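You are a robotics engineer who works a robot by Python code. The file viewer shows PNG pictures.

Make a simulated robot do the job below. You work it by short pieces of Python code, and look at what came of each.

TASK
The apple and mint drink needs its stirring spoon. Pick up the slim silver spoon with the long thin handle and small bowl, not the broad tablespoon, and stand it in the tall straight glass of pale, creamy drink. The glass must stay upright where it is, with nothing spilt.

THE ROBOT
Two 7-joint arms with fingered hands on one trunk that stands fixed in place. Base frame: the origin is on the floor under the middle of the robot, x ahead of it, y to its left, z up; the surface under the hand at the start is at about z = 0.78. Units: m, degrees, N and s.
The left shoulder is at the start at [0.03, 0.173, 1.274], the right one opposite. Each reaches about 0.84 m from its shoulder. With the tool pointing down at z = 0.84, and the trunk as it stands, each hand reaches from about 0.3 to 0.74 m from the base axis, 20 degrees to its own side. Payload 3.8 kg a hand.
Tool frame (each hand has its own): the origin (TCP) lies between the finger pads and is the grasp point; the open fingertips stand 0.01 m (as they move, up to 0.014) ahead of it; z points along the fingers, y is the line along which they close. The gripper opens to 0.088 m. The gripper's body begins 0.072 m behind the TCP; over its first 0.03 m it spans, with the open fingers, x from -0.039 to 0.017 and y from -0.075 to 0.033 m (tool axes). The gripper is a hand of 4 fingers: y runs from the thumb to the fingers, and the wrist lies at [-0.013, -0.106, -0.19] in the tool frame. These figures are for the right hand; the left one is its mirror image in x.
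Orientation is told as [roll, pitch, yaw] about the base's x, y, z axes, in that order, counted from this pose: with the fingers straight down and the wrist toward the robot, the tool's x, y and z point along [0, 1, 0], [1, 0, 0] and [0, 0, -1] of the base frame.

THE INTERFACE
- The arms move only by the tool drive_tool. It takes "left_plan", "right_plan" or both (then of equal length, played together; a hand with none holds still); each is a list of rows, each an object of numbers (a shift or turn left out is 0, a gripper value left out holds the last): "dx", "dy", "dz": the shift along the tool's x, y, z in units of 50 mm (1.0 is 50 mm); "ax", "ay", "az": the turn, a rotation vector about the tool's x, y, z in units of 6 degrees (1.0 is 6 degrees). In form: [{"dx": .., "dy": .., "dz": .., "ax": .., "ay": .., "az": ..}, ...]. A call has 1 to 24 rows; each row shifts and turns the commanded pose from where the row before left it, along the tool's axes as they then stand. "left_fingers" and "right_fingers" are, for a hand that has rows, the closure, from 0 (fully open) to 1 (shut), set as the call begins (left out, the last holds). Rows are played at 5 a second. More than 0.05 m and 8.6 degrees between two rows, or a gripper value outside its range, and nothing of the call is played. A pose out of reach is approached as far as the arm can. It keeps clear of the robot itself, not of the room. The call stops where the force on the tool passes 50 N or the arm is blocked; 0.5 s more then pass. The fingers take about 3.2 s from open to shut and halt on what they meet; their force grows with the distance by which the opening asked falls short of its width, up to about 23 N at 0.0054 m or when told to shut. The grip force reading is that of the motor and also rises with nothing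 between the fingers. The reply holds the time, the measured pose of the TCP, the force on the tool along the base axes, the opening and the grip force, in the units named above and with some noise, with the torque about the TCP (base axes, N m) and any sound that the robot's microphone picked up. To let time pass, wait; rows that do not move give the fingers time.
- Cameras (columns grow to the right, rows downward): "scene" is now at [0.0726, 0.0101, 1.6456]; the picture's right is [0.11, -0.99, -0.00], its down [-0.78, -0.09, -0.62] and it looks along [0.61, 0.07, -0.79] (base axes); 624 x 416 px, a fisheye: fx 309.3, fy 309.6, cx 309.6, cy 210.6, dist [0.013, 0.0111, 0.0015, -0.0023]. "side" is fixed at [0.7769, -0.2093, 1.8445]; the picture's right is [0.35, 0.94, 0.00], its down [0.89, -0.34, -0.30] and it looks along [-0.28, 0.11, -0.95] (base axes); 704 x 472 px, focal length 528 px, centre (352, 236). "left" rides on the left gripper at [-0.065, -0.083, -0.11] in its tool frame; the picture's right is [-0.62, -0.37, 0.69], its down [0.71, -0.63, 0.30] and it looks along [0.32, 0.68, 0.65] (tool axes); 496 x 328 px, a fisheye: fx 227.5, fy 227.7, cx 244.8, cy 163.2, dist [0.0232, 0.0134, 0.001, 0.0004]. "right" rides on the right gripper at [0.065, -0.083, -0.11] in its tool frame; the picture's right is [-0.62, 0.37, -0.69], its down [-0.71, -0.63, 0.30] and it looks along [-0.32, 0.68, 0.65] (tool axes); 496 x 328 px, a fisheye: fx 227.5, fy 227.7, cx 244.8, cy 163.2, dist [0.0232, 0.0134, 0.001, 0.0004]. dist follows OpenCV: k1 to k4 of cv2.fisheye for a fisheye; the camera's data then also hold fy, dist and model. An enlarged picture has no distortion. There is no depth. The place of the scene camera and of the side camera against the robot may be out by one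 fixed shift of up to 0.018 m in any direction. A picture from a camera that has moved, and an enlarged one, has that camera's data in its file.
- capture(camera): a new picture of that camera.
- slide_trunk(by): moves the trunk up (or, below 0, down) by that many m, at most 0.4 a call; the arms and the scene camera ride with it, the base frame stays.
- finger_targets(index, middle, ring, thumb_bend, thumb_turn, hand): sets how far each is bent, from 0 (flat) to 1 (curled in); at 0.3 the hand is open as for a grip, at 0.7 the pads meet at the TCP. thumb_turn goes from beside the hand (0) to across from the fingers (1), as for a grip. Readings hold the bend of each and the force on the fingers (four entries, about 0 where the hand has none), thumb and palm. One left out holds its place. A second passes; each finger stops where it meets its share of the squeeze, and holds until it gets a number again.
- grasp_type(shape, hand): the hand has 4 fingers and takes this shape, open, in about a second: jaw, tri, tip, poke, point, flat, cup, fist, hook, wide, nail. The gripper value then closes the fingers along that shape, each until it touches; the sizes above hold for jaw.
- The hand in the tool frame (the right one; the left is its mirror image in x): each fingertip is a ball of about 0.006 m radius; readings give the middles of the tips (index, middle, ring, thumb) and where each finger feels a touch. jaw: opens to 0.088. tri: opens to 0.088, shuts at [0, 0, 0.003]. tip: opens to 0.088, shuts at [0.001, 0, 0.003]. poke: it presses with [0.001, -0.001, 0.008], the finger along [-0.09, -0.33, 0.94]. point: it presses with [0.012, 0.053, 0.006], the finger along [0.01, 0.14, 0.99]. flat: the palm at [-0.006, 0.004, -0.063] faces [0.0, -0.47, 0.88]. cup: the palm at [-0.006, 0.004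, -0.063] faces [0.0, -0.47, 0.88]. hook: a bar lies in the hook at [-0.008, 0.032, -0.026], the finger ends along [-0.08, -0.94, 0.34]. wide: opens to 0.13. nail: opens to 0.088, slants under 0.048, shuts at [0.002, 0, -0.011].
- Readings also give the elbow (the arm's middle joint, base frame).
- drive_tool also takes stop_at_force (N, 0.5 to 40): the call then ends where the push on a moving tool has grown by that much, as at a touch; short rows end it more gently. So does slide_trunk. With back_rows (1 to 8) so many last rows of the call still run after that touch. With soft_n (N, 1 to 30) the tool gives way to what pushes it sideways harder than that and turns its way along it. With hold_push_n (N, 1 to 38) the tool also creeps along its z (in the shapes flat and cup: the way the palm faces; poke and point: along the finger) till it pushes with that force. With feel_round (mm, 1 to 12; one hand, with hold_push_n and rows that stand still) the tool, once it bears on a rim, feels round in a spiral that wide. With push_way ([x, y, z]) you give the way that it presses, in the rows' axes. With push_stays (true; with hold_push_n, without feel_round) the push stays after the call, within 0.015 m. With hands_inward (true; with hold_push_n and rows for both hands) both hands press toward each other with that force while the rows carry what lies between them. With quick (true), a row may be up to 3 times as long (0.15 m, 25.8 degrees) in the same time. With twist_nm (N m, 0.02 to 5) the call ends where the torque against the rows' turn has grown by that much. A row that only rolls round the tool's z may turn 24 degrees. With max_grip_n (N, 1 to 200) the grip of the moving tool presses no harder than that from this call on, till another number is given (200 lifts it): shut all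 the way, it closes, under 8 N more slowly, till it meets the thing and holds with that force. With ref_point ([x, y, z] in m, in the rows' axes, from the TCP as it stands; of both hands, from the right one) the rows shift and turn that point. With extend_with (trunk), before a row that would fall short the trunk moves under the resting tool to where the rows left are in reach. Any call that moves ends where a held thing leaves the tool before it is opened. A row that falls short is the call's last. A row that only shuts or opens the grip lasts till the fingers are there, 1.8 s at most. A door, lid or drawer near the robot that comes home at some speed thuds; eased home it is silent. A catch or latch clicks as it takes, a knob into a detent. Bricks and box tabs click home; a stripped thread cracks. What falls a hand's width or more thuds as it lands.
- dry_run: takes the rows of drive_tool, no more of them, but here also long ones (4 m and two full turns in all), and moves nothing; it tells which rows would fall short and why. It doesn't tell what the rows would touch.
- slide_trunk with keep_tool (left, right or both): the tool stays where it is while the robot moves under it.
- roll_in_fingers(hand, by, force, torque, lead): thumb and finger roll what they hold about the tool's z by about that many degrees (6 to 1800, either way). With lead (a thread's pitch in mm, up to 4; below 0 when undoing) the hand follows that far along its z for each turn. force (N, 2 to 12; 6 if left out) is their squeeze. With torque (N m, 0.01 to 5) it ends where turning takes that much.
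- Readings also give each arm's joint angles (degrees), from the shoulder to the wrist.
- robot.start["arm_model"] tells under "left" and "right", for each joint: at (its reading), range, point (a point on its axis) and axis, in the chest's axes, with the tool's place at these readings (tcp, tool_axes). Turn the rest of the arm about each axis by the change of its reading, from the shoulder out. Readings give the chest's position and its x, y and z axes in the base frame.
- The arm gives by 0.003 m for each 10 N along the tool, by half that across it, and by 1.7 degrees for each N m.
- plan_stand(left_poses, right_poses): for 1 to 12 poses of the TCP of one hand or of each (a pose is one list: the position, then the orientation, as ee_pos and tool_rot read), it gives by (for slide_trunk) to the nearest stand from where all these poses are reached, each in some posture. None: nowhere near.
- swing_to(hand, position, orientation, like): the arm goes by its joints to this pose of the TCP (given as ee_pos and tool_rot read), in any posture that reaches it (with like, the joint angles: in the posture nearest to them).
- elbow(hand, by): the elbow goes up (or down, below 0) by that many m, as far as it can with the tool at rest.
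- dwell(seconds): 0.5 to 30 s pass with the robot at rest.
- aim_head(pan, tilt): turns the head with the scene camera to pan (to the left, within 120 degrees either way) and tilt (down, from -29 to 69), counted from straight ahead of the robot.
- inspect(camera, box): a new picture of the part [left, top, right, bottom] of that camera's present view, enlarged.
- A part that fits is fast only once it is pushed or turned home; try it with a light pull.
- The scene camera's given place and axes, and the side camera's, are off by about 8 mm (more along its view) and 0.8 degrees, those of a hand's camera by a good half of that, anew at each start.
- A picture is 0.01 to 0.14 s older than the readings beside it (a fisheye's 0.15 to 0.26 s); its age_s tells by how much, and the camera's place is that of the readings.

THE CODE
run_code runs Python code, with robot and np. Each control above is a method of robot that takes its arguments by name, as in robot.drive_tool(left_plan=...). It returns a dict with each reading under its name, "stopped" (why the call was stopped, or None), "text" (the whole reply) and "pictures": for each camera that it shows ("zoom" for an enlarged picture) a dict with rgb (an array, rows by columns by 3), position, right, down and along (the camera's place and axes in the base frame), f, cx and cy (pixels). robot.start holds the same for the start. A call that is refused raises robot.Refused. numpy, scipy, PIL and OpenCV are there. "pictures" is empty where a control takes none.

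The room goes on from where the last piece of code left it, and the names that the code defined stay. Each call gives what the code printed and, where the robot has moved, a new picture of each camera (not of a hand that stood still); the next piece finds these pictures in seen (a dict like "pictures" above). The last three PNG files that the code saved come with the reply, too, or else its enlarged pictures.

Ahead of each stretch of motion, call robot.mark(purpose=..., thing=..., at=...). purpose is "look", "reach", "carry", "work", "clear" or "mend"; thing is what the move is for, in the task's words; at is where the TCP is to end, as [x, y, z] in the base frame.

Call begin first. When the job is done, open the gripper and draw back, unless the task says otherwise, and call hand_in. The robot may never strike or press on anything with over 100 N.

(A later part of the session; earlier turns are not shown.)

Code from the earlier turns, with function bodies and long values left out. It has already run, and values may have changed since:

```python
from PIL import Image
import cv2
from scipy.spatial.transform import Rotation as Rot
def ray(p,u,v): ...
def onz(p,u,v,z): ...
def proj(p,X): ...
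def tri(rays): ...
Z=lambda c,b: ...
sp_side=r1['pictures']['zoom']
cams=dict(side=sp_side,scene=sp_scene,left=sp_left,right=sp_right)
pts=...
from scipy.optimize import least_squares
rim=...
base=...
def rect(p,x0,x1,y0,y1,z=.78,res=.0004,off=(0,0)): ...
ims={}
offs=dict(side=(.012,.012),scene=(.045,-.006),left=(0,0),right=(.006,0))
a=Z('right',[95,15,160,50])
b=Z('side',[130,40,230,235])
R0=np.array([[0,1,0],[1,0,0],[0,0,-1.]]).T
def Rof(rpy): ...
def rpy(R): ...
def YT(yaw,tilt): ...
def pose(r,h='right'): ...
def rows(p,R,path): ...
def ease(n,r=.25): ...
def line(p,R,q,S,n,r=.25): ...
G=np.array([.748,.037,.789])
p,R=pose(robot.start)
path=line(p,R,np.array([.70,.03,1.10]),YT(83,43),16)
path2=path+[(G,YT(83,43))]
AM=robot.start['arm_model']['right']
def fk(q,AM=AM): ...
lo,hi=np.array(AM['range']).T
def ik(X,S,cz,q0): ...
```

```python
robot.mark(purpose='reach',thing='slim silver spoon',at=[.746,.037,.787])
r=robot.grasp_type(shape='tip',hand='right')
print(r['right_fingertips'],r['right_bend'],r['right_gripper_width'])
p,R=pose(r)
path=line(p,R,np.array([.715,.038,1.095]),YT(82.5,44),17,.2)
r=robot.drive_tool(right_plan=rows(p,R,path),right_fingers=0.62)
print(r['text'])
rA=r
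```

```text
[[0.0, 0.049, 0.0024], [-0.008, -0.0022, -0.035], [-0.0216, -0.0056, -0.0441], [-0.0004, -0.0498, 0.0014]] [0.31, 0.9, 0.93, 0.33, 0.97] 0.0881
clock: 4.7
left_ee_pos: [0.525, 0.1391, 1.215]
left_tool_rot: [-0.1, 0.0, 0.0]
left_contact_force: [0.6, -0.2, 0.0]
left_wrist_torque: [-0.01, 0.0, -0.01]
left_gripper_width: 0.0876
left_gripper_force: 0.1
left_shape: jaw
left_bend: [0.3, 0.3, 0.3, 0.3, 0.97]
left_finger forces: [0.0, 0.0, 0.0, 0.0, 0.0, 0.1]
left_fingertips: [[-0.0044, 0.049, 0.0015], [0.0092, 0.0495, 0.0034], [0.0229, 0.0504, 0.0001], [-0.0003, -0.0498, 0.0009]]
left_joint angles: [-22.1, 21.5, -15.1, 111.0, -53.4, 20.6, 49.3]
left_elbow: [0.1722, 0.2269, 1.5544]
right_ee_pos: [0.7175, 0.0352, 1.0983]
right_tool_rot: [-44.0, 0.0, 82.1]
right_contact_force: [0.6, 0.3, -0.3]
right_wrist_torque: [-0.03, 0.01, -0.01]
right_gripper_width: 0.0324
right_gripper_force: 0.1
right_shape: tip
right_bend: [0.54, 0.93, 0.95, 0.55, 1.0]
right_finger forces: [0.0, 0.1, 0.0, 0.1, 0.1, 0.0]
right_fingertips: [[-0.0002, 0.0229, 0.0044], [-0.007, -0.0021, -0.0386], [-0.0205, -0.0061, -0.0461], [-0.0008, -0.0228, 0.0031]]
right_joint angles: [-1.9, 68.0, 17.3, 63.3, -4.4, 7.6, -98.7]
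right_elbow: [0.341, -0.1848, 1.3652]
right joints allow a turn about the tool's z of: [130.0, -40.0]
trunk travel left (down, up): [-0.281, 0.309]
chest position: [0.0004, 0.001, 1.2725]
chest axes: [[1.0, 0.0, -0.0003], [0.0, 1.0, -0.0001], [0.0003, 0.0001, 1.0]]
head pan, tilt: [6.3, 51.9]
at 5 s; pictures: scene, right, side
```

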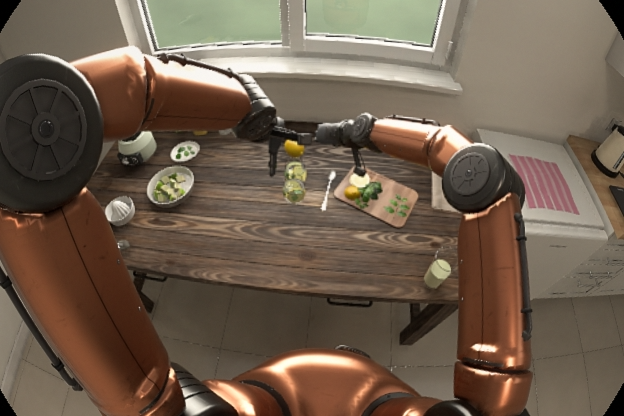

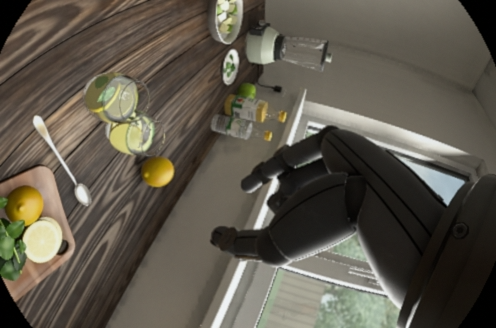

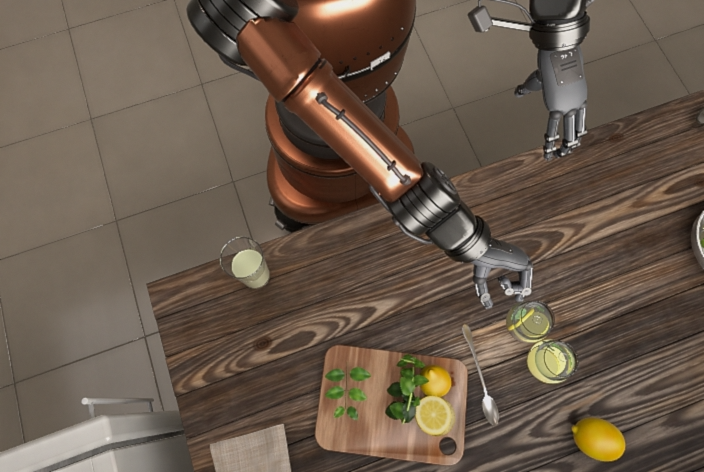

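```python
A_full=seen['right']; A_side=seen['side']
A_sp=Z('right',[15,105,115,215])
print('end',onz(A_full,36,116,.783),'tip',onz(A_full,89,205,.787),'round glass',onz(A_full,86,106,.81))
r=robot.slide_trunk(by=-0.24)
print(r['text'])
rB=r
B_full=robot.capture(camera='right')['pictures']['right']
print(proj(B_full,np.array([[.705,.042,.783],[.9,.016,.787]])))
```

```text
end [0.7178 0.0446 0.783 ] tip [0.9142 0.0158 0.787 ] round glass [0.7492 0.1116 0.81  ]
clock: 8.2
left_ee_pos: [0.5258, 0.1378, 0.9751]
left_tool_rot: [-0.1, 0.0, 0.0]
left_contact_force: [-0.2, -0.3, -0.9]
left_wrist_torque: [-0.02, -0.01, 0.0]
left_gripper_width: 0.0876
left_gripper_force: 0.0
left_shape: jaw
left_bend: [0.3, 0.3, 0.3, 0.3, 0.97]
left_finger forces: [0.0, 0.0, 0.0, 0.0, 0.0, 0.0]
left_fingertips: [[-0.0044, 0.049, 0.0015], [0.0092, 0.0495, 0.0034], [0.0229, 0.0504, 0.0001], [-0.0003, -0.0498, 0.0009]]
left_joint angles: [-22.5, 21.6, -15.5, 111.0, -53.2, 20.5, 49.2]
left_elbow: [0.1747, 0.2277, 1.3207]
right_ee_pos: [0.7189, 0.0353, 0.8572]
right_tool_rot: [-44.0, -0.1, 82.0]
right_contact_force: [-0.2, -0.6, -0.5]
right_wrist_torque: [0.02, 0.01, 0.0]
right_gripper_width: 0.0324
right_gripper_force: 0.1
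right_shape: tip
right_bend: [0.54, 0.93, 0.95, 0.55, 1.0]
right_finger forces: [0.0, 0.0, 0.1, 0.1, 0.0, 0.0]
right_fingertips: [[-0.0002, 0.0229, 0.0044], [-0.007, -0.0021, -0.0386], [-0.0205, -0.0061, -0.0461], [-0.0008, -0.0228, 0.0031]]
right_joint angles: [-1.8, 68.0, 17.4, 63.5, -4.7, 7.4, -98.5]
right_elbow: [0.3432, -0.1882, 1.1225]
trunk travel left (down, up): [-0.041, 0.549]
chest position: [0.0004, -0.0005, 1.0332]
chest axes: [[1.0, 0.0, -0.0004], [0.0, 1.0, 0.0], [0.0004, 0.0, 1.0]]
head pan, tilt: [6.3, 51.9]
[[149.0202 156.3011]
 [191.78   261.05  ]]
at 8 s; pictures: scene, right, left, side, 064_zoom.png
```

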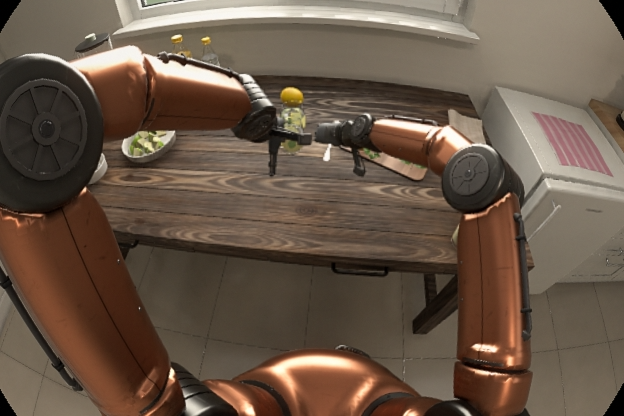

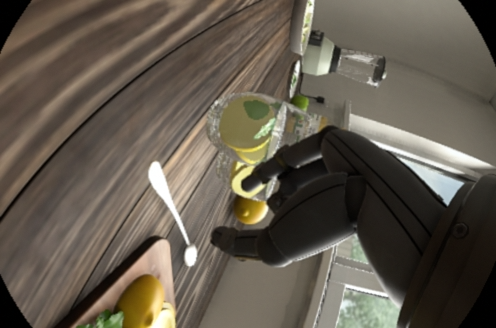

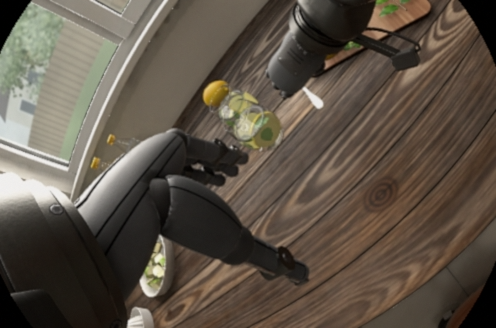

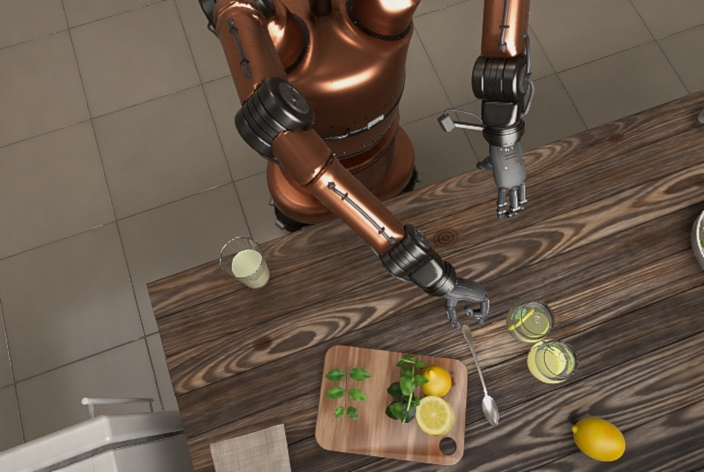

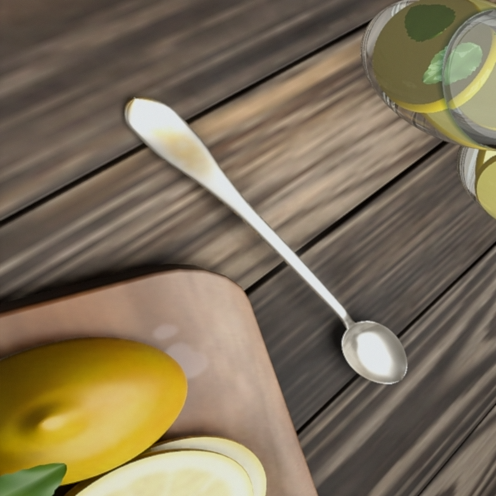

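```python
rr=robot.inspect(camera='right',box=[135,145,270,280]); B_sp=rr['pictures']['zoom']
print(rr.keys())
B_side=Z('side',[425,280,525,380])
B_left=Z('left',[265,55,345,135])
for n,q in (('B_sp',B_sp),('B_side',B_side),('B_left',B_left)):
    im=cv2.resize(q['rgb'],None,fx=2,fy=2,interpolation=cv2.INTER_CUBIC)
    p,R=pose(rB)
    for t in rB['right_fingertips']:
        X=p+R@np.array(t); u=proj(q,X)[0]*2
        rad=.006/np.dot(X-q['position'],q['along'])*q['f']*2
        cv2.circle(im,(int(u[0]),int(u[1])),int(rad),(255,0,0),1)
    Image.fromarray(im).save(n+'.png')
```

```text
dict_keys(['stopped', 'text', '3.15 times; it has an f, cx and cy of its own', 'pictures'])
at 8 s; pictures: B_sp.png, B_side.png, B_left.png
```

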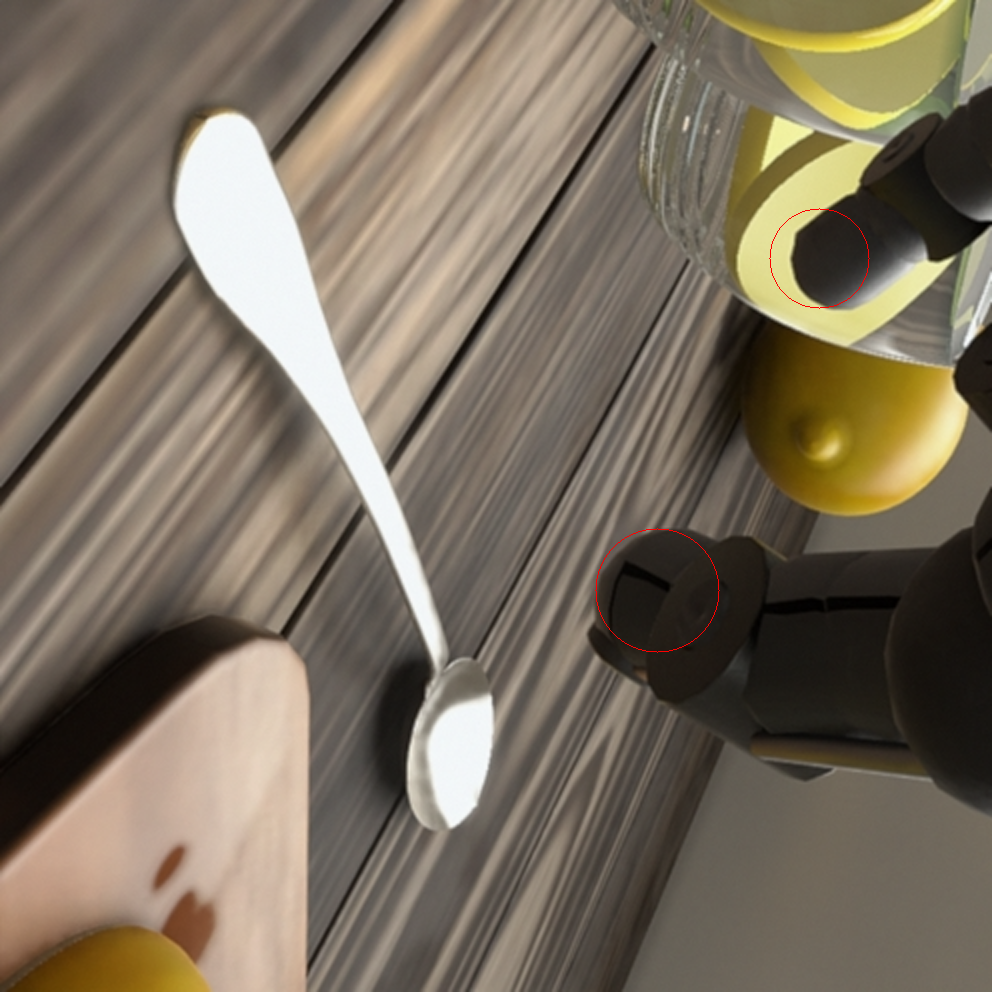

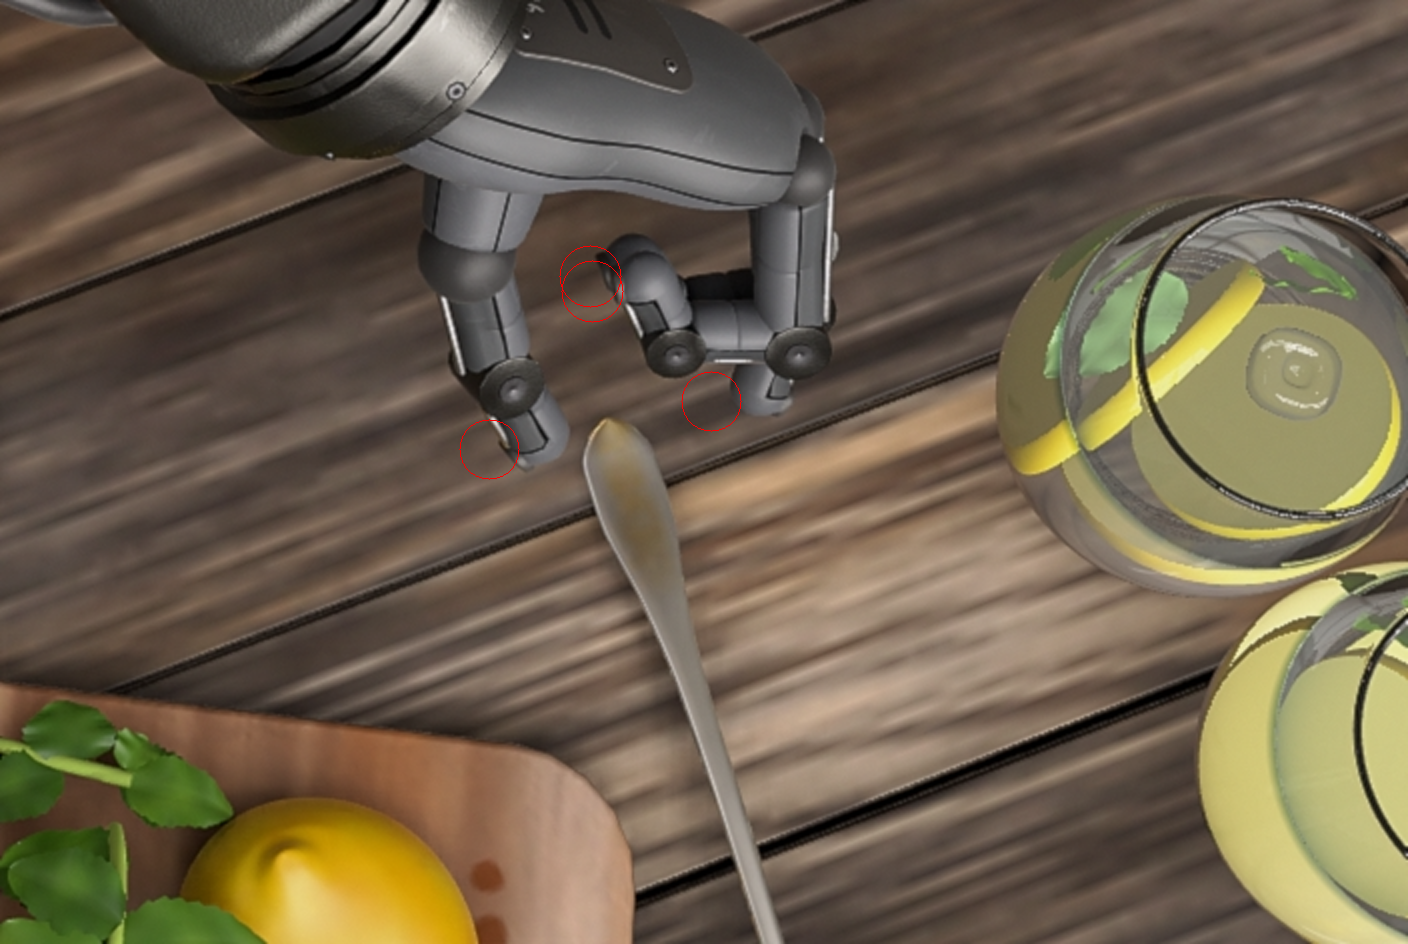

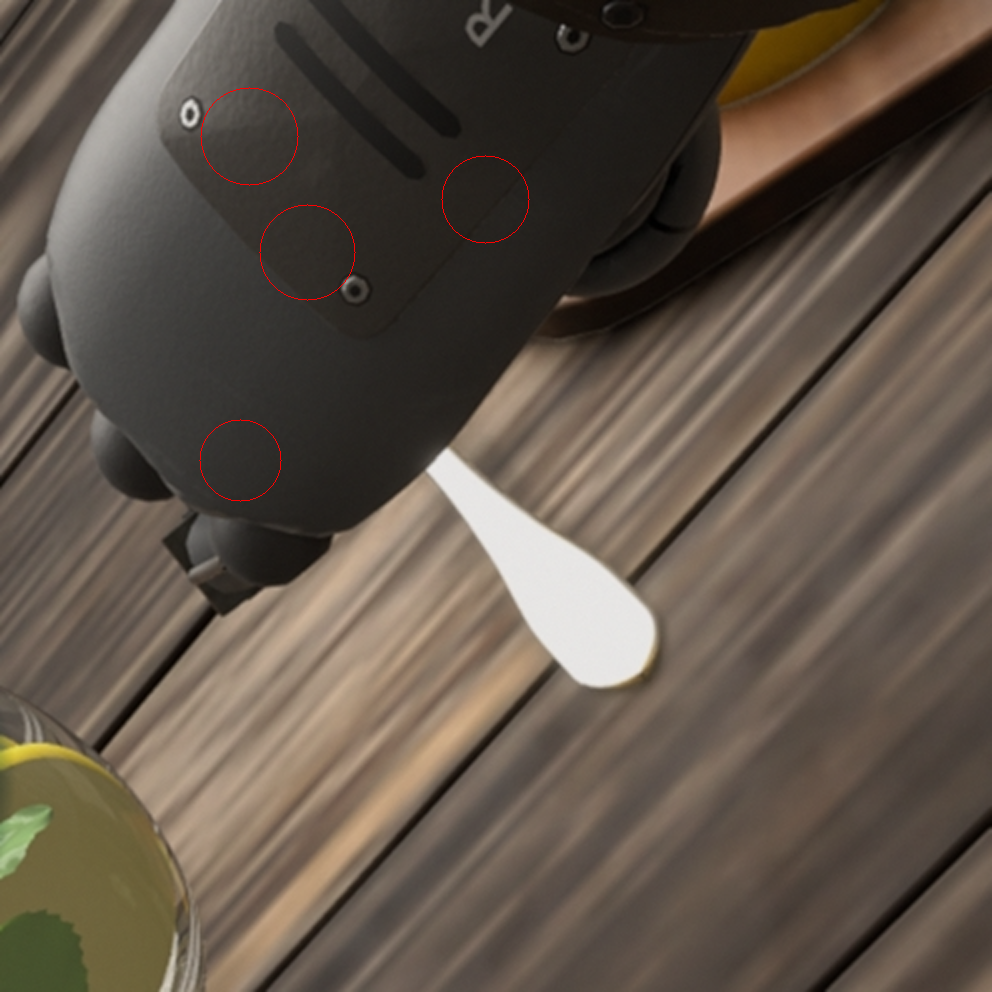

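```python
pB,RB=pose(rB); ft=np.array(rB['right_fingertips'])
known={'idxB':pB+RB@ft[0],'thB':pB+RB@ft[3]}
obs=[]
for n,d in pts.items():
    for c in d: obs.append((c,c+'0',cams[c],n,d[c]))
obs+=[('right','A',A_sp,'end',(133,97)),('right','A',A_sp,'tip',(398,382)),('right','A',A_sp,'neck',(351,325)),
('right','B',B_sp,'end',(103,57)),('right','B',B_sp,'tip',(229,412)),('right','B',B_sp,'neck',(220,338)),
('right','B',B_sp,'idxB',(420,129)),('right','B',B_sp,'thB',(333,296)),
('side','side0',B_side,'end',(304.5,209.5)),('side','side0',B_side,'idxB',(381,194)),('side','side0',B_side,'thB',(269,218)),
('left','LB',B_left,'end',(321,339))]
def corr(p,e):
    q=dict(p); M=np.c_[p['right'],p['down'],p['along']]
    q['position']=p['position']+M@e[:3]; M=M@Rot.from_rotvec(e[3:]).as_matrix()
    q['right'],q['down'],q['along']=M.T; return q
def bundle(obs,known,init):
    C=sorted({o[0] for o in obs}); V=sorted({o[1] for o in obs}); N=list(init)
    def un(x):
        return ({c:x[6*i:6*i+6] for i,c in enumerate(C)},{c:x[6*(len(C)+i):6*(len(C)+i)+6] for i,c in enumerate(V)},
                {n:x[6*(len(C)+len(V))+3*i:][:3] for i,n in enumerate(N)})
    def f(x):
        E,W,P=un(x); P={**P,**known}; res=[]
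        for c,v,p,n,uv in obs:
            q=corr(p,E[c]+W[v]); dep=np.dot(P[n]-q['position'],q['along'])
            res+=list((proj(q,P[n])[0]-uv)/q['f']*dep/(.0012 if n in known else .001))
        for c in C:
            s=(.004,.008) if c in('left','right') else (.012,.014)
            res+=list(E[c][:3]/s[0])+list(E[c][3:]/s[1])
        for v in V: res+=list(W[v][:3]/.001)+list(W[v][3:]/.002)
        return np.array(res)
    s=least_squares(f,np.r_[np.zeros(6*(len(C)+len(V))),np.concatenate([init[n] for n in N])],x_scale=.01)
    sd=np.sqrt(np.diag(np.linalg.inv(s.jac.T@s.jac)))
    return un(s.x),un(sd),s.fun[:2*len(obs)].reshape(-1,2)
init=dict(end=[.71,.042,.783],tip=[.9,.016,.787],neck=[.85,.024,.787])
(E,W,P),SD,res=bundle(obs,known,init)
print(E,P,SD[2],np.linalg.norm(P['tip']-P['end']));print(res.round(1).tolist())
s=P['tip']-P['end'];print(np.degrees(np.arctan2(s[1],s[0])))
# handle profile from view B on the spoon's vertical plane
s[2]=0;s/=np.linalg.norm(s);nrm=np.array([-s[1],s[0],0]);q=corr(B_sp,E['right']+W['B'])
for uv in [(228,190),(262,270),(300,345),(335,405),(368,475),(398,560),(430,640)]:
    o_,d_=ray(q,uv[0]/2,uv[1]/2);X=o_+d_*np.dot(P['end']-o_,nrm)/np.dot(d_,nrm);print(round(np.dot(X-P['end'],s),4),X)
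```

```text
{'left': array([-0.0054, -0.0011,  0.0004,  0.007 , -0.0069, -0.0018]), 'right': array([-0.0022,  0.0022,  0.0047,  0.0082,  0.0011,  0.005 ]), 'scene': array([-0.0096,  0.0053,  0.0047, -0.0166, -0.0011,  0.0213]), 'side': array([-0.0062, -0.0018, -0.014 , -0.0023, -0.0066, -0.001 ])} {'end': array([0.7157, 0.0444, 0.782 ]), 'tip': array([0.9129, 0.0176, 0.7849]), 'neck': array([0.8575, 0.0269, 0.7859])} {'end': array([0.0011, 0.0009, 0.0015]), 'tip': array([0.0019, 0.0013, 0.0017]), 'neck': array([0.0016, 0.0011, 0.0016])} 0.19904194542623793
[[-0.5, -0.2], [-0.3, -0.2], [0.3, 0.4], [0.3, 0.8], [-0.2, 1.5], [1.3, 0.7], [0.9, -0.4], [0.0, -0.9], [0.5, -1.3], [-1.1, -0.5], [-1.2, -0.2], [0.1, 0.2], [0.4, -0.2], [-0.8, 0.3], [-0.6, -0.1], [0.4, 0.3], [1.6, -2.3], [-1.2, 1.6], [-0.7, -0.1], [0.3, 0.7], [-0.0, -0.3], [-0.4, 0.3], [0.5, -0.0], [-0.4, 0.1]]
-7.729865738649801
0.0127 [0.7282 0.0427 0.7808]
0.0271 [0.7425 0.0407 0.7817]
0.0416 [0.7569 0.0388 0.7838]
0.0538 [0.769  0.0372 0.7865]
0.0702 [0.7852 0.0349 0.7885]
0.0941 [0.8089 0.0317 0.789 ]
0.1195 [0.8341 0.0283 0.7903]
at 8 s; pictures: none, as the robot has not moved
```

```python
SP=dict(P); sdir=s.copy()
G=SP['end']+sdir*.043; G[2]=.799
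RG=YT(82.3,47)
print(G,ik(G-[0,0,.011],RG,1.033,np.array(rB['right_joint angles'])))
p,R=pose(rB)
path=line(p,R,G,RG,6,.3)
d=robot.dry_run(right_plan=rows(p,R,path+[(G-[0,0,.013],RG)]))
print(d['text'])
if d['text'].startswith('every row'):
    robot.mark(purpose='reach',thing='slim silver spoon',at=[float(G[0]),float(G[1]),.788])
    r=robot.drive_tool(right_plan=rows(p,R,path))
    def show(r):
        print(r['stopped'],{k:v for k,v in r.items() if k.startswith('right') or k in('clock','chest position') or 'sound' in k})
    show(r); rC=r
    C_sp=Z('right',[170,140,290,260]); C_side=Z('side',[430,300,520,390])
    for n,q in (('C_sp',C_sp),('C_side',C_side)):
        Image.fromarray(cv2.resize(q['rgb'],None,fx=2,fy=2,interpolation=cv2.INTER_CUBIC)).save(n+'.png')
```

```text
[0.7583 0.0386 0.799 ] (array([   0.0787,   86.4783,   24.4188,   39.224 ,   -7.0264,   12.8787,
       -108.6283]), np.float64(9.293789635422574e-05))
every row is in reach
right fingertips at the last pose, as now bent (base frame): [[0.763, 0.061, 0.783], [0.733, 0.039, 0.818], [0.737, 0.035, 0.833], [0.756, 0.015, 0.784]]
None {'clock': 9.9, 'right_ee_pos': [0.7569, 0.0377, 0.798], 'right_tool_rot': [-47.0, 0.3, 82.6], 'right_contact_force': [0.3, -1.0, -0.3], 'right_wrist_torque': [0.0, -0.02, 0.0], 'right_gripper_width': 0.0324, 'right_gripper_force': 0.2, 'right_shape': 'tip', 'right_bend': [0.54, 0.93, 0.95, 0.55, 1.0], 'right_finger forces': [0.1, 0.1, 0.0, 0.0, 0.0, 0.1], 'right_fingertips': [[-0.0002, 0.0229, 0.0044], [-0.007, -0.0021, -0.0386], [-0.0205, -0.0061, -0.0461], [-0.0008, -0.0228, 0.0031]], 'right_joint angles': [0.3, 84.3, 24.4, 41.9, -9.1, 12.5, -106.3], 'right_elbow': [0.3544, -0.1611, 1.0381], "right joints allow a turn about the tool's z of": [120.0, -10.0], 'chest position':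 [0.0004, -0.0004, 1.0332]}
at 10 s; pictures: scene, right, side, C_sp.png, C_side.png
```

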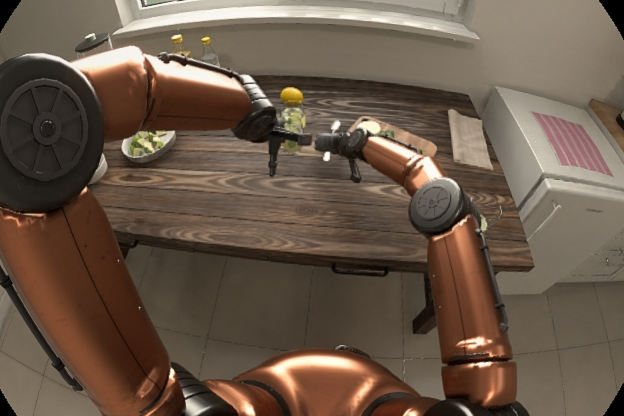

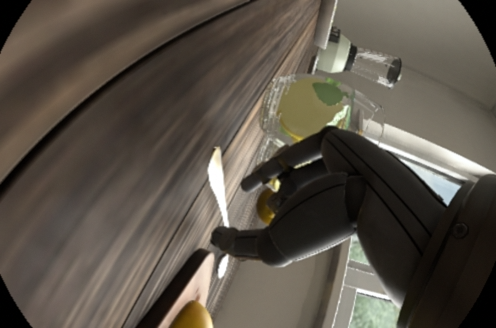

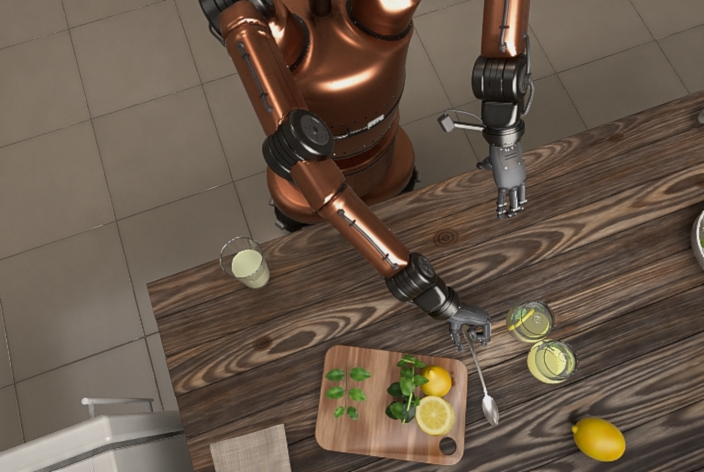

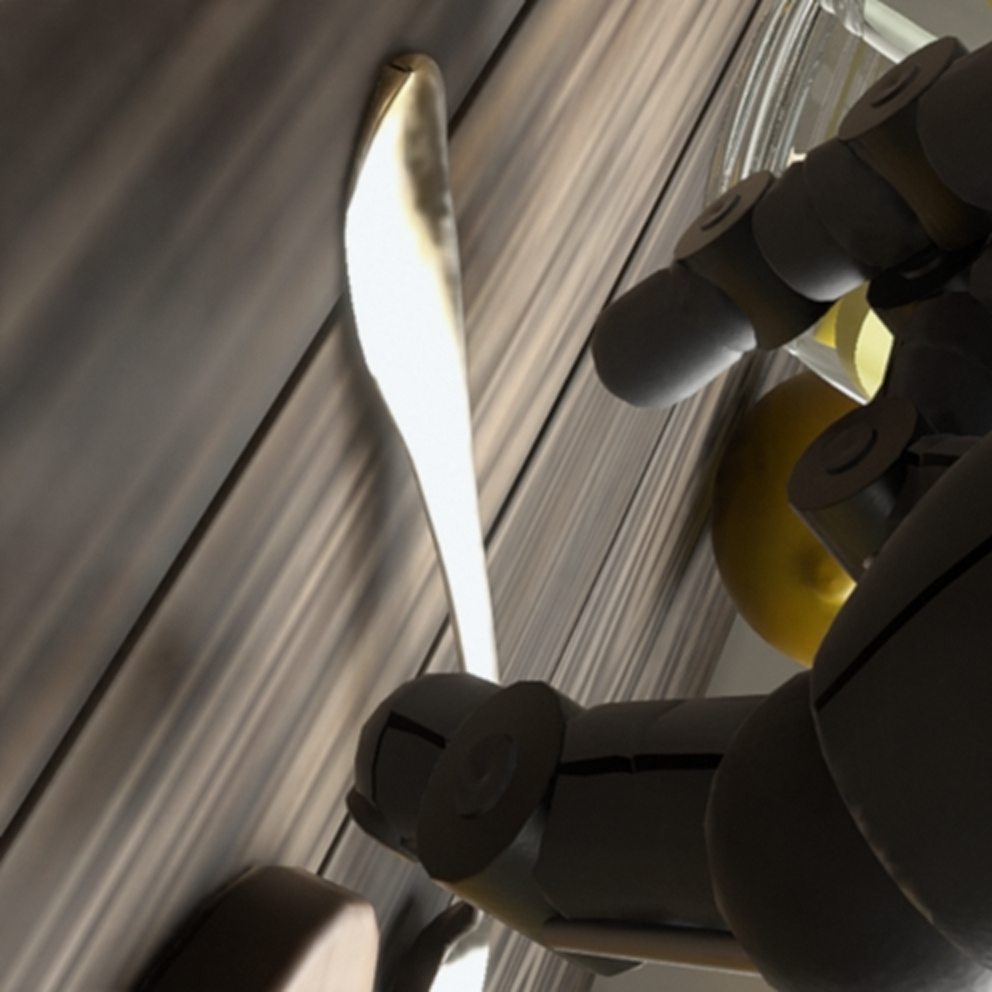

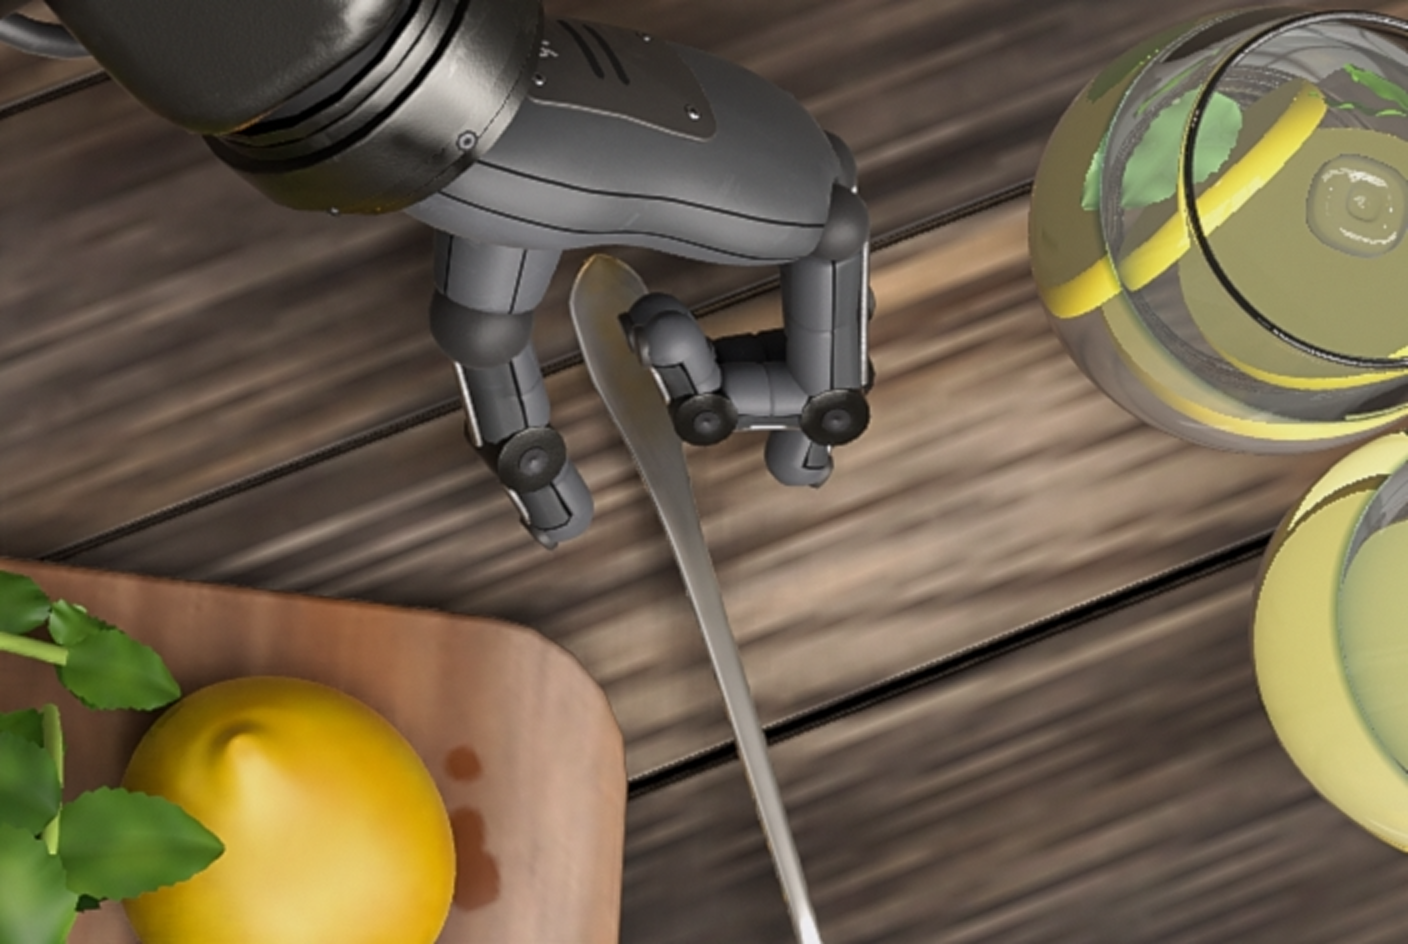

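```python
pC,RC=pose(rC)
known.update(idxC=pC+RC@ft[0],thC=pC+RC@ft[3])
obs+=[('right','C',C_sp,'end',(201,33)),('right','C',C_sp,'idxC',(324,175)),('right','C',C_sp,'thC',(213,378)),
('side','side0',C_side,'end',(298,127.5)),('side','side0',C_side,'idxC',(398.5,227.5)),('side','side0',C_side,'thC',(280.5,254.5))]
(E,W,P),SD,res=bundle(obs,known,init);print(P,E['right'],res[-6:].round(1).tolist())
SP=dict(P); s=P['tip']-P['end'];s[2]=0;s/=np.linalg.norm(s);sdir=s;nrm=np.array([-s[1],s[0],0])
q=corr(C_sp,E['right']+W['C']); qs=corr(C_side,E['side']+W['side0'])
for uv in [(402,240),(415,330),(435,420),(455,510),(470,590),(481,665)]:
    o_,d_=ray(q,uv[0]/2,uv[1]/2);X=o_+d_*np.dot(P['end']-o_,nrm)/np.dot(d_,nrm);print(round(np.dot(X-P['end'],s),4),X)
# plank gaps -> table height
for (a1,a2),us in ((((60,555),(1020,190)),[(20,810),(320,325),(500,45)]),(((630,787),(1260,548)),[(335,850),(530,460),(720,75)])):
    o1,d1=ray(qs,a1[0]/2,a1[1]/2);_,d2=ray(qs,a2[0]/2,a2[1]/2);n_=np.cross(d1,d2)
    for uv in us:
        o_,d_=ray(q,uv[0]/2,uv[1]/2);print('gap',o_+d_*np.dot(o1-o_,n_)/np.dot(d_,n_))
m=(known['idxC']+known['thC'])/2-P['end'];print('tips',m@s,m@nrm,known['idxC'],known['thC'])
# glass with corrected cameras
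def gfit(x,data):
    return np.concatenate([[np.linalg.norm(onz(corr(p,E[c]+W[c+'0']),u,v,x[2])[:2]-x[:2])-x[3] for u,v in uv] for c,(p,uv) in data.items()])
g=least_squares(gfit,[.47,-.32,.93,.038],args=(rim,));print('rim',g.x,np.abs(g.fun).max())
g2=least_squares(gfit,[.47,-.32,.78,.028],args=(base,));print('base',g2.x,np.abs(g2.fun).max())
```

```text
{'end': array([0.7151, 0.0442, 0.7819]), 'tip': array([0.9118, 0.0173, 0.7851]), 'neck': array([0.8566, 0.0266, 0.786 ])} [-0.002   0.0013  0.0048  0.0074 -0.0001  0.0039] [[0.2, 0.1], [-0.9, -0.7], [0.8, -0.0], [0.4, -0.1], [-0.7, -0.0], [-0.1, -0.3]]
0.0173 [0.7323 0.0418 0.7816]
0.0272 [0.7421 0.0405 0.7827]
0.0378 [0.7525 0.0391 0.7846]
0.0494 [0.7641 0.0375 0.7867]
0.061 [0.7756 0.0359 0.7884]
0.0733 [0.7877 0.0343 0.7899]
gap [ 0.7317 -0.006   0.7802]
gap [0.7318 0.0322 0.7798]
gap [0.732  0.0633 0.78  ]
gap [0.8084 0.0182 0.7802]
gap [0.809  0.0681 0.7798]
gap [0.8099 0.1372 0.779 ]
tips 0.04537803529703162 -0.0007199836751721479 [0.7632 0.06   0.795 ] [0.7568 0.0147 0.7966]
rim [ 0.4719 -0.3196  0.9265  0.0381] 0.007098706730352108
base [ 0.4721 -0.3189  0.7672  0.0247] 0.005001868192868204
at 10 s; pictures: none, as the robot has not moved
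```

```python
p,R=pC,RC
sh=sdir*.0025+nrm*.0007
path=[(p+sh*min(1,(i+1)/2)-[0,0,dz],R) for i,dz in enumerate([.003,.006,.008,.009,.010,.011,.012])]
r=robot.drive_tool(right_plan=rows(p,R,path),stop_at_force=2.0)
show(r)
if r['right_ee_pos'][2]<.7915:
    r=robot.drive_tool(right_plan=[{'dz':0}],right_fingers=1.0,max_grip_n=9)
    show(r)
rD=r
D_sp=Z('right',[170,140,290,260]); D_side=Z('side',[430,300,520,390])
for n,q in (('D_sp',D_sp),('D_side',D_side)):
    Image.fromarray(cv2.resize(q['rgb'],None,fx=2,fy=2,interpolation=cv2.INTER_CUBIC)).save(n+'.png')
```

```text
None {'clock': 11.5, 'right_ee_pos': [0.7595, 0.0379, 0.7894], 'right_tool_rot': [-47.1, 0.3, 82.5], 'right_contact_force': [-0.6, 0.4, 0.4], 'right_wrist_torque': [-0.01, -0.03, 0.03], 'right_gripper_width': 0.0324, 'right_gripper_force': 0.0, 'right_shape': 'tip', 'right_bend': [0.54, 0.93, 0.95, 0.55, 1.0], 'right_finger forces': [0.4, 0.0, 0.0, 0.0, 0.9, 0.0], 'right_fingertips': [[-0.0002, 0.0229, 0.0044], [-0.007, -0.0021, -0.0386], [-0.0205, -0.0061, -0.0461], [-0.0004, -0.0227, 0.0017]], 'right_touch': [[0.0021, 0.0251, 0.0107], None, None, [0.0039, -0.0262, 0.01]], 'right_joint angles': [0.2, 87.0, 25.5, 38.1, -9.4, 13.8, -107.5], 'right_elbow': [0.3528, -0.1555, 1.025], "right joints allow a turn about the tool's z of": [110.0, -10.0], 'chest position': [0.0002, -0.0004, 1.0332]}
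None {'clock': 13.4, 'right_ee_pos': [0.7612, 0.04, 0.7904], 'right_tool_rot': [-47.2, 0.0, 82.5], 'right_contact_force': [1.9, 0.5, 4.6], 'right_mean force': [0.33, 0.9, 3.09], 'right_wrist_torque': [-0.01, -0.06, -0.01], 'right_gripper_width': 0.0055, 'right_gripper_force': 8.7, 'right_shape': 'tip', 'right_bend': [0.71, 0.96, 0.97, 0.66, 1.0], 'right_finger forces': [10.8, 0.0, 0.1, 0.1, 5.7, 0.1], 'right_fingertips': [[0.0029, 0.0027, 0.0021], [-0.0069, -0.0021, -0.0438], [-0.0215, -0.0063, -0.0489], [0.0006, -0.0062, 0.0009]], 'right_touch': [[0.0038, 0.0023, 0.0055], None, None, [0.0016, -0.0018, 0.0019]], 'right_joint angles': [0.1, 87.0, 25.7, 38.0, -9.4, 13.7, -107.6], 'right_elbow': [0.3517, -0.1529, 1.0254], "right joints allow a turn about the tool's z of": [110.0, -10.0], 'chest position': [0.0001, -0.0003, 1.0332]}
at 13 s; pictures: scene, right, side, D_sp.png, D_side.png
```

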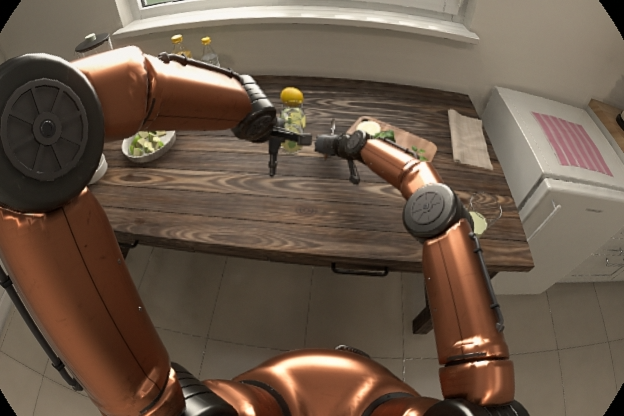

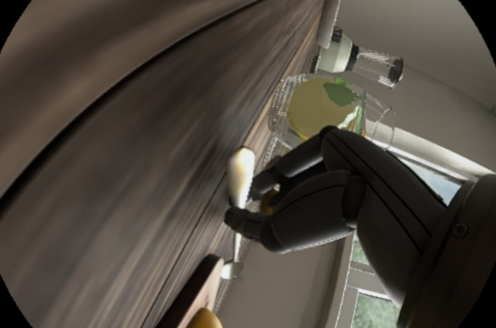

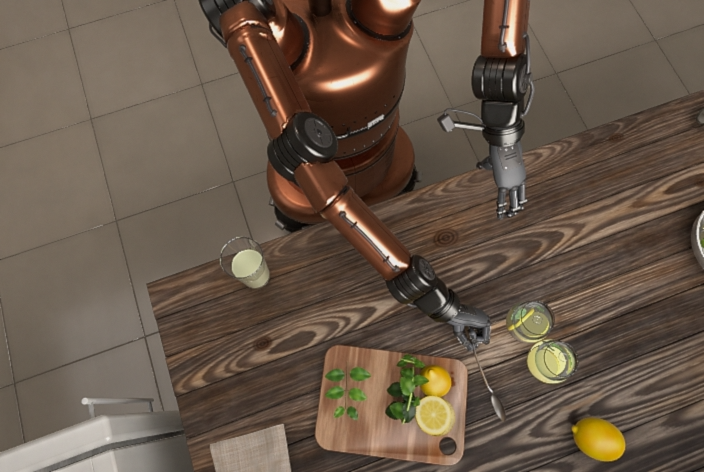

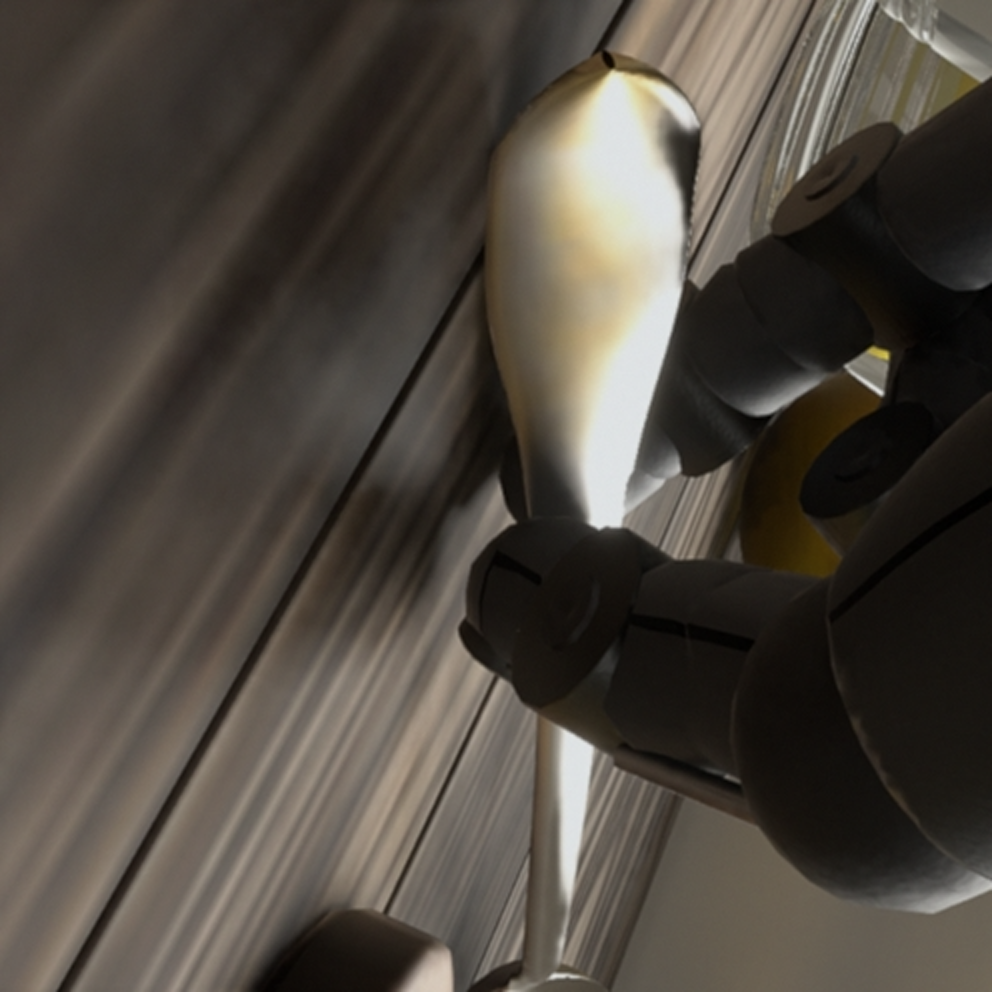

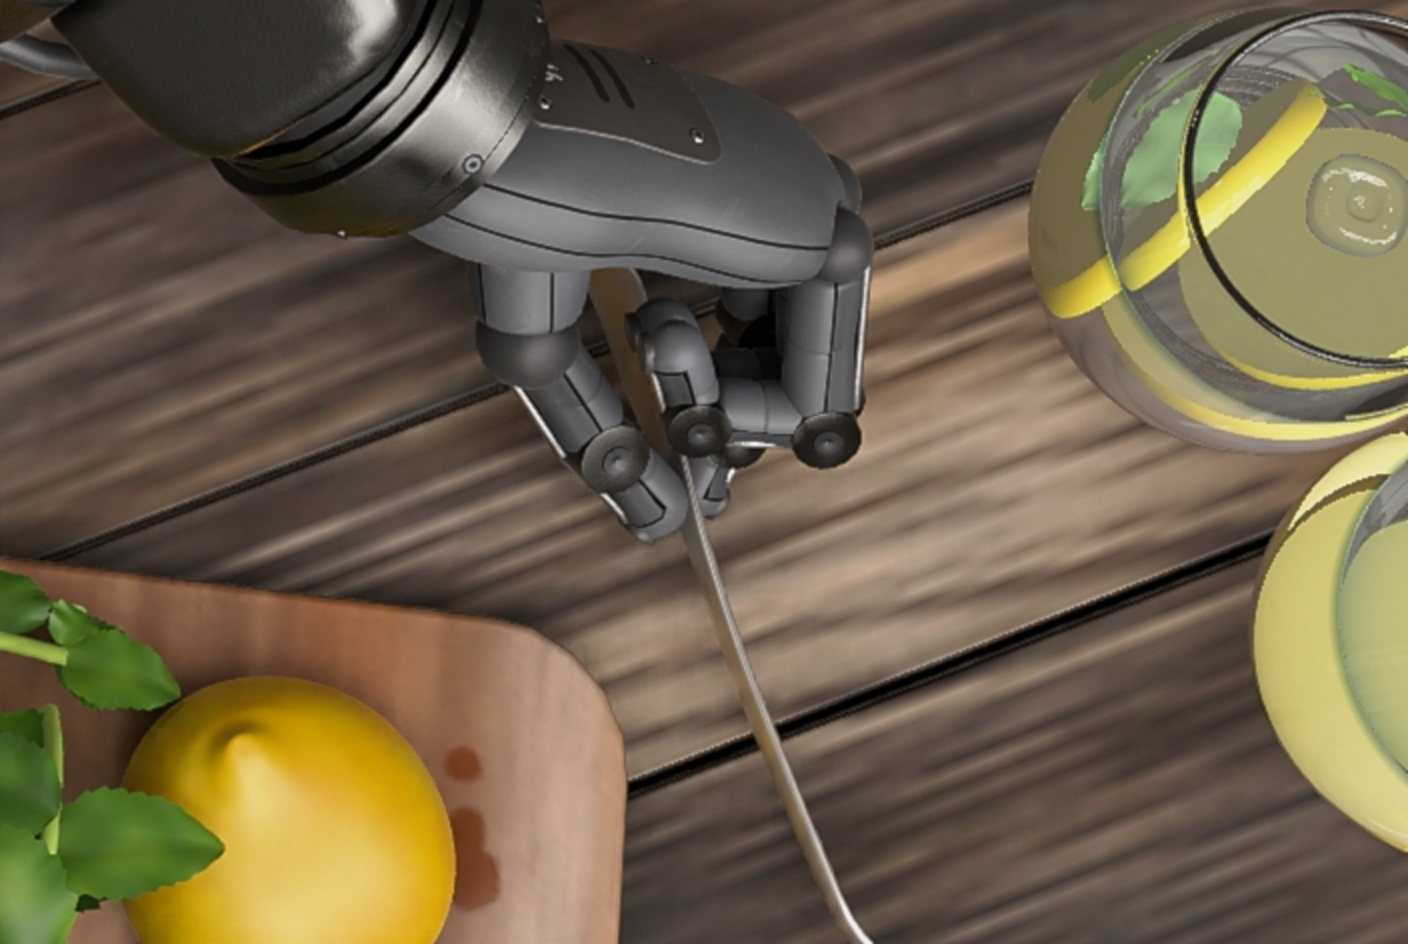

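```python
robot.mark(purpose='carry',thing='slim silver spoon',at=[.47,-.32,.94])
p,R=pose(rD)
path=[(p+[0,0,dz]-sdir*bk,R) for dz,bk in [(.004,0),(.010,0),(.018,.001),(.027,.002),(.037,.005),(.048,.008),(.060,.012),(.072,.017),(.082,.022),(.088,.025)]]
r=robot.drive_tool(right_plan=rows(p,R,path))
show(r); rE=r
E_side=Z('side',[415,280,565,430])
E_left=Z('left',[200,20,360,150])
```

```text
None {'clock': 15.9, 'right_ee_pos': [0.736, 0.041, 0.8772], 'right_tool_rot': [-47.0, 0.2, 82.5], 'right_contact_force': [0.5, -0.1, -1.2], 'right_wrist_torque': [0.01, 0.03, 0.0], 'right_gripper_width': 0.0024, 'right_gripper_force': 5.0, 'right_shape': 'tip', 'right_bend': [0.7, 0.99, 1.0, 0.68, 1.0], 'right_finger forces': [2.5, 0.4, 0.0, 0.0, 2.3, 0.0], 'right_fingertips': [[0.0016, 0.0034, 0.0026], [-0.0071, -0.0018, -0.0464], [-0.0212, -0.0047, -0.0531], [0.0015, -0.0072, 0.0016]], 'right_touch': [[0.0002, 0.0005, 0.0032], [-0.0017, 0.0044, -0.0297], None, [0.002, -0.0018, 0.0021]], 'right_joint angles': [-3.0, 69.5, 18.1, 57.9, -7.8, 9.4, -97.5], 'right_elbow': [0.3455, -0.173, 1.1231], "right joints allow a turn about the tool's z of": [120.0, -30.0], 'chest position': [0.0004, -0.0004, 1.0331]}
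at 16 s; pictures: scene, right, side, 082_zoom.png, 083_zoom.png
```

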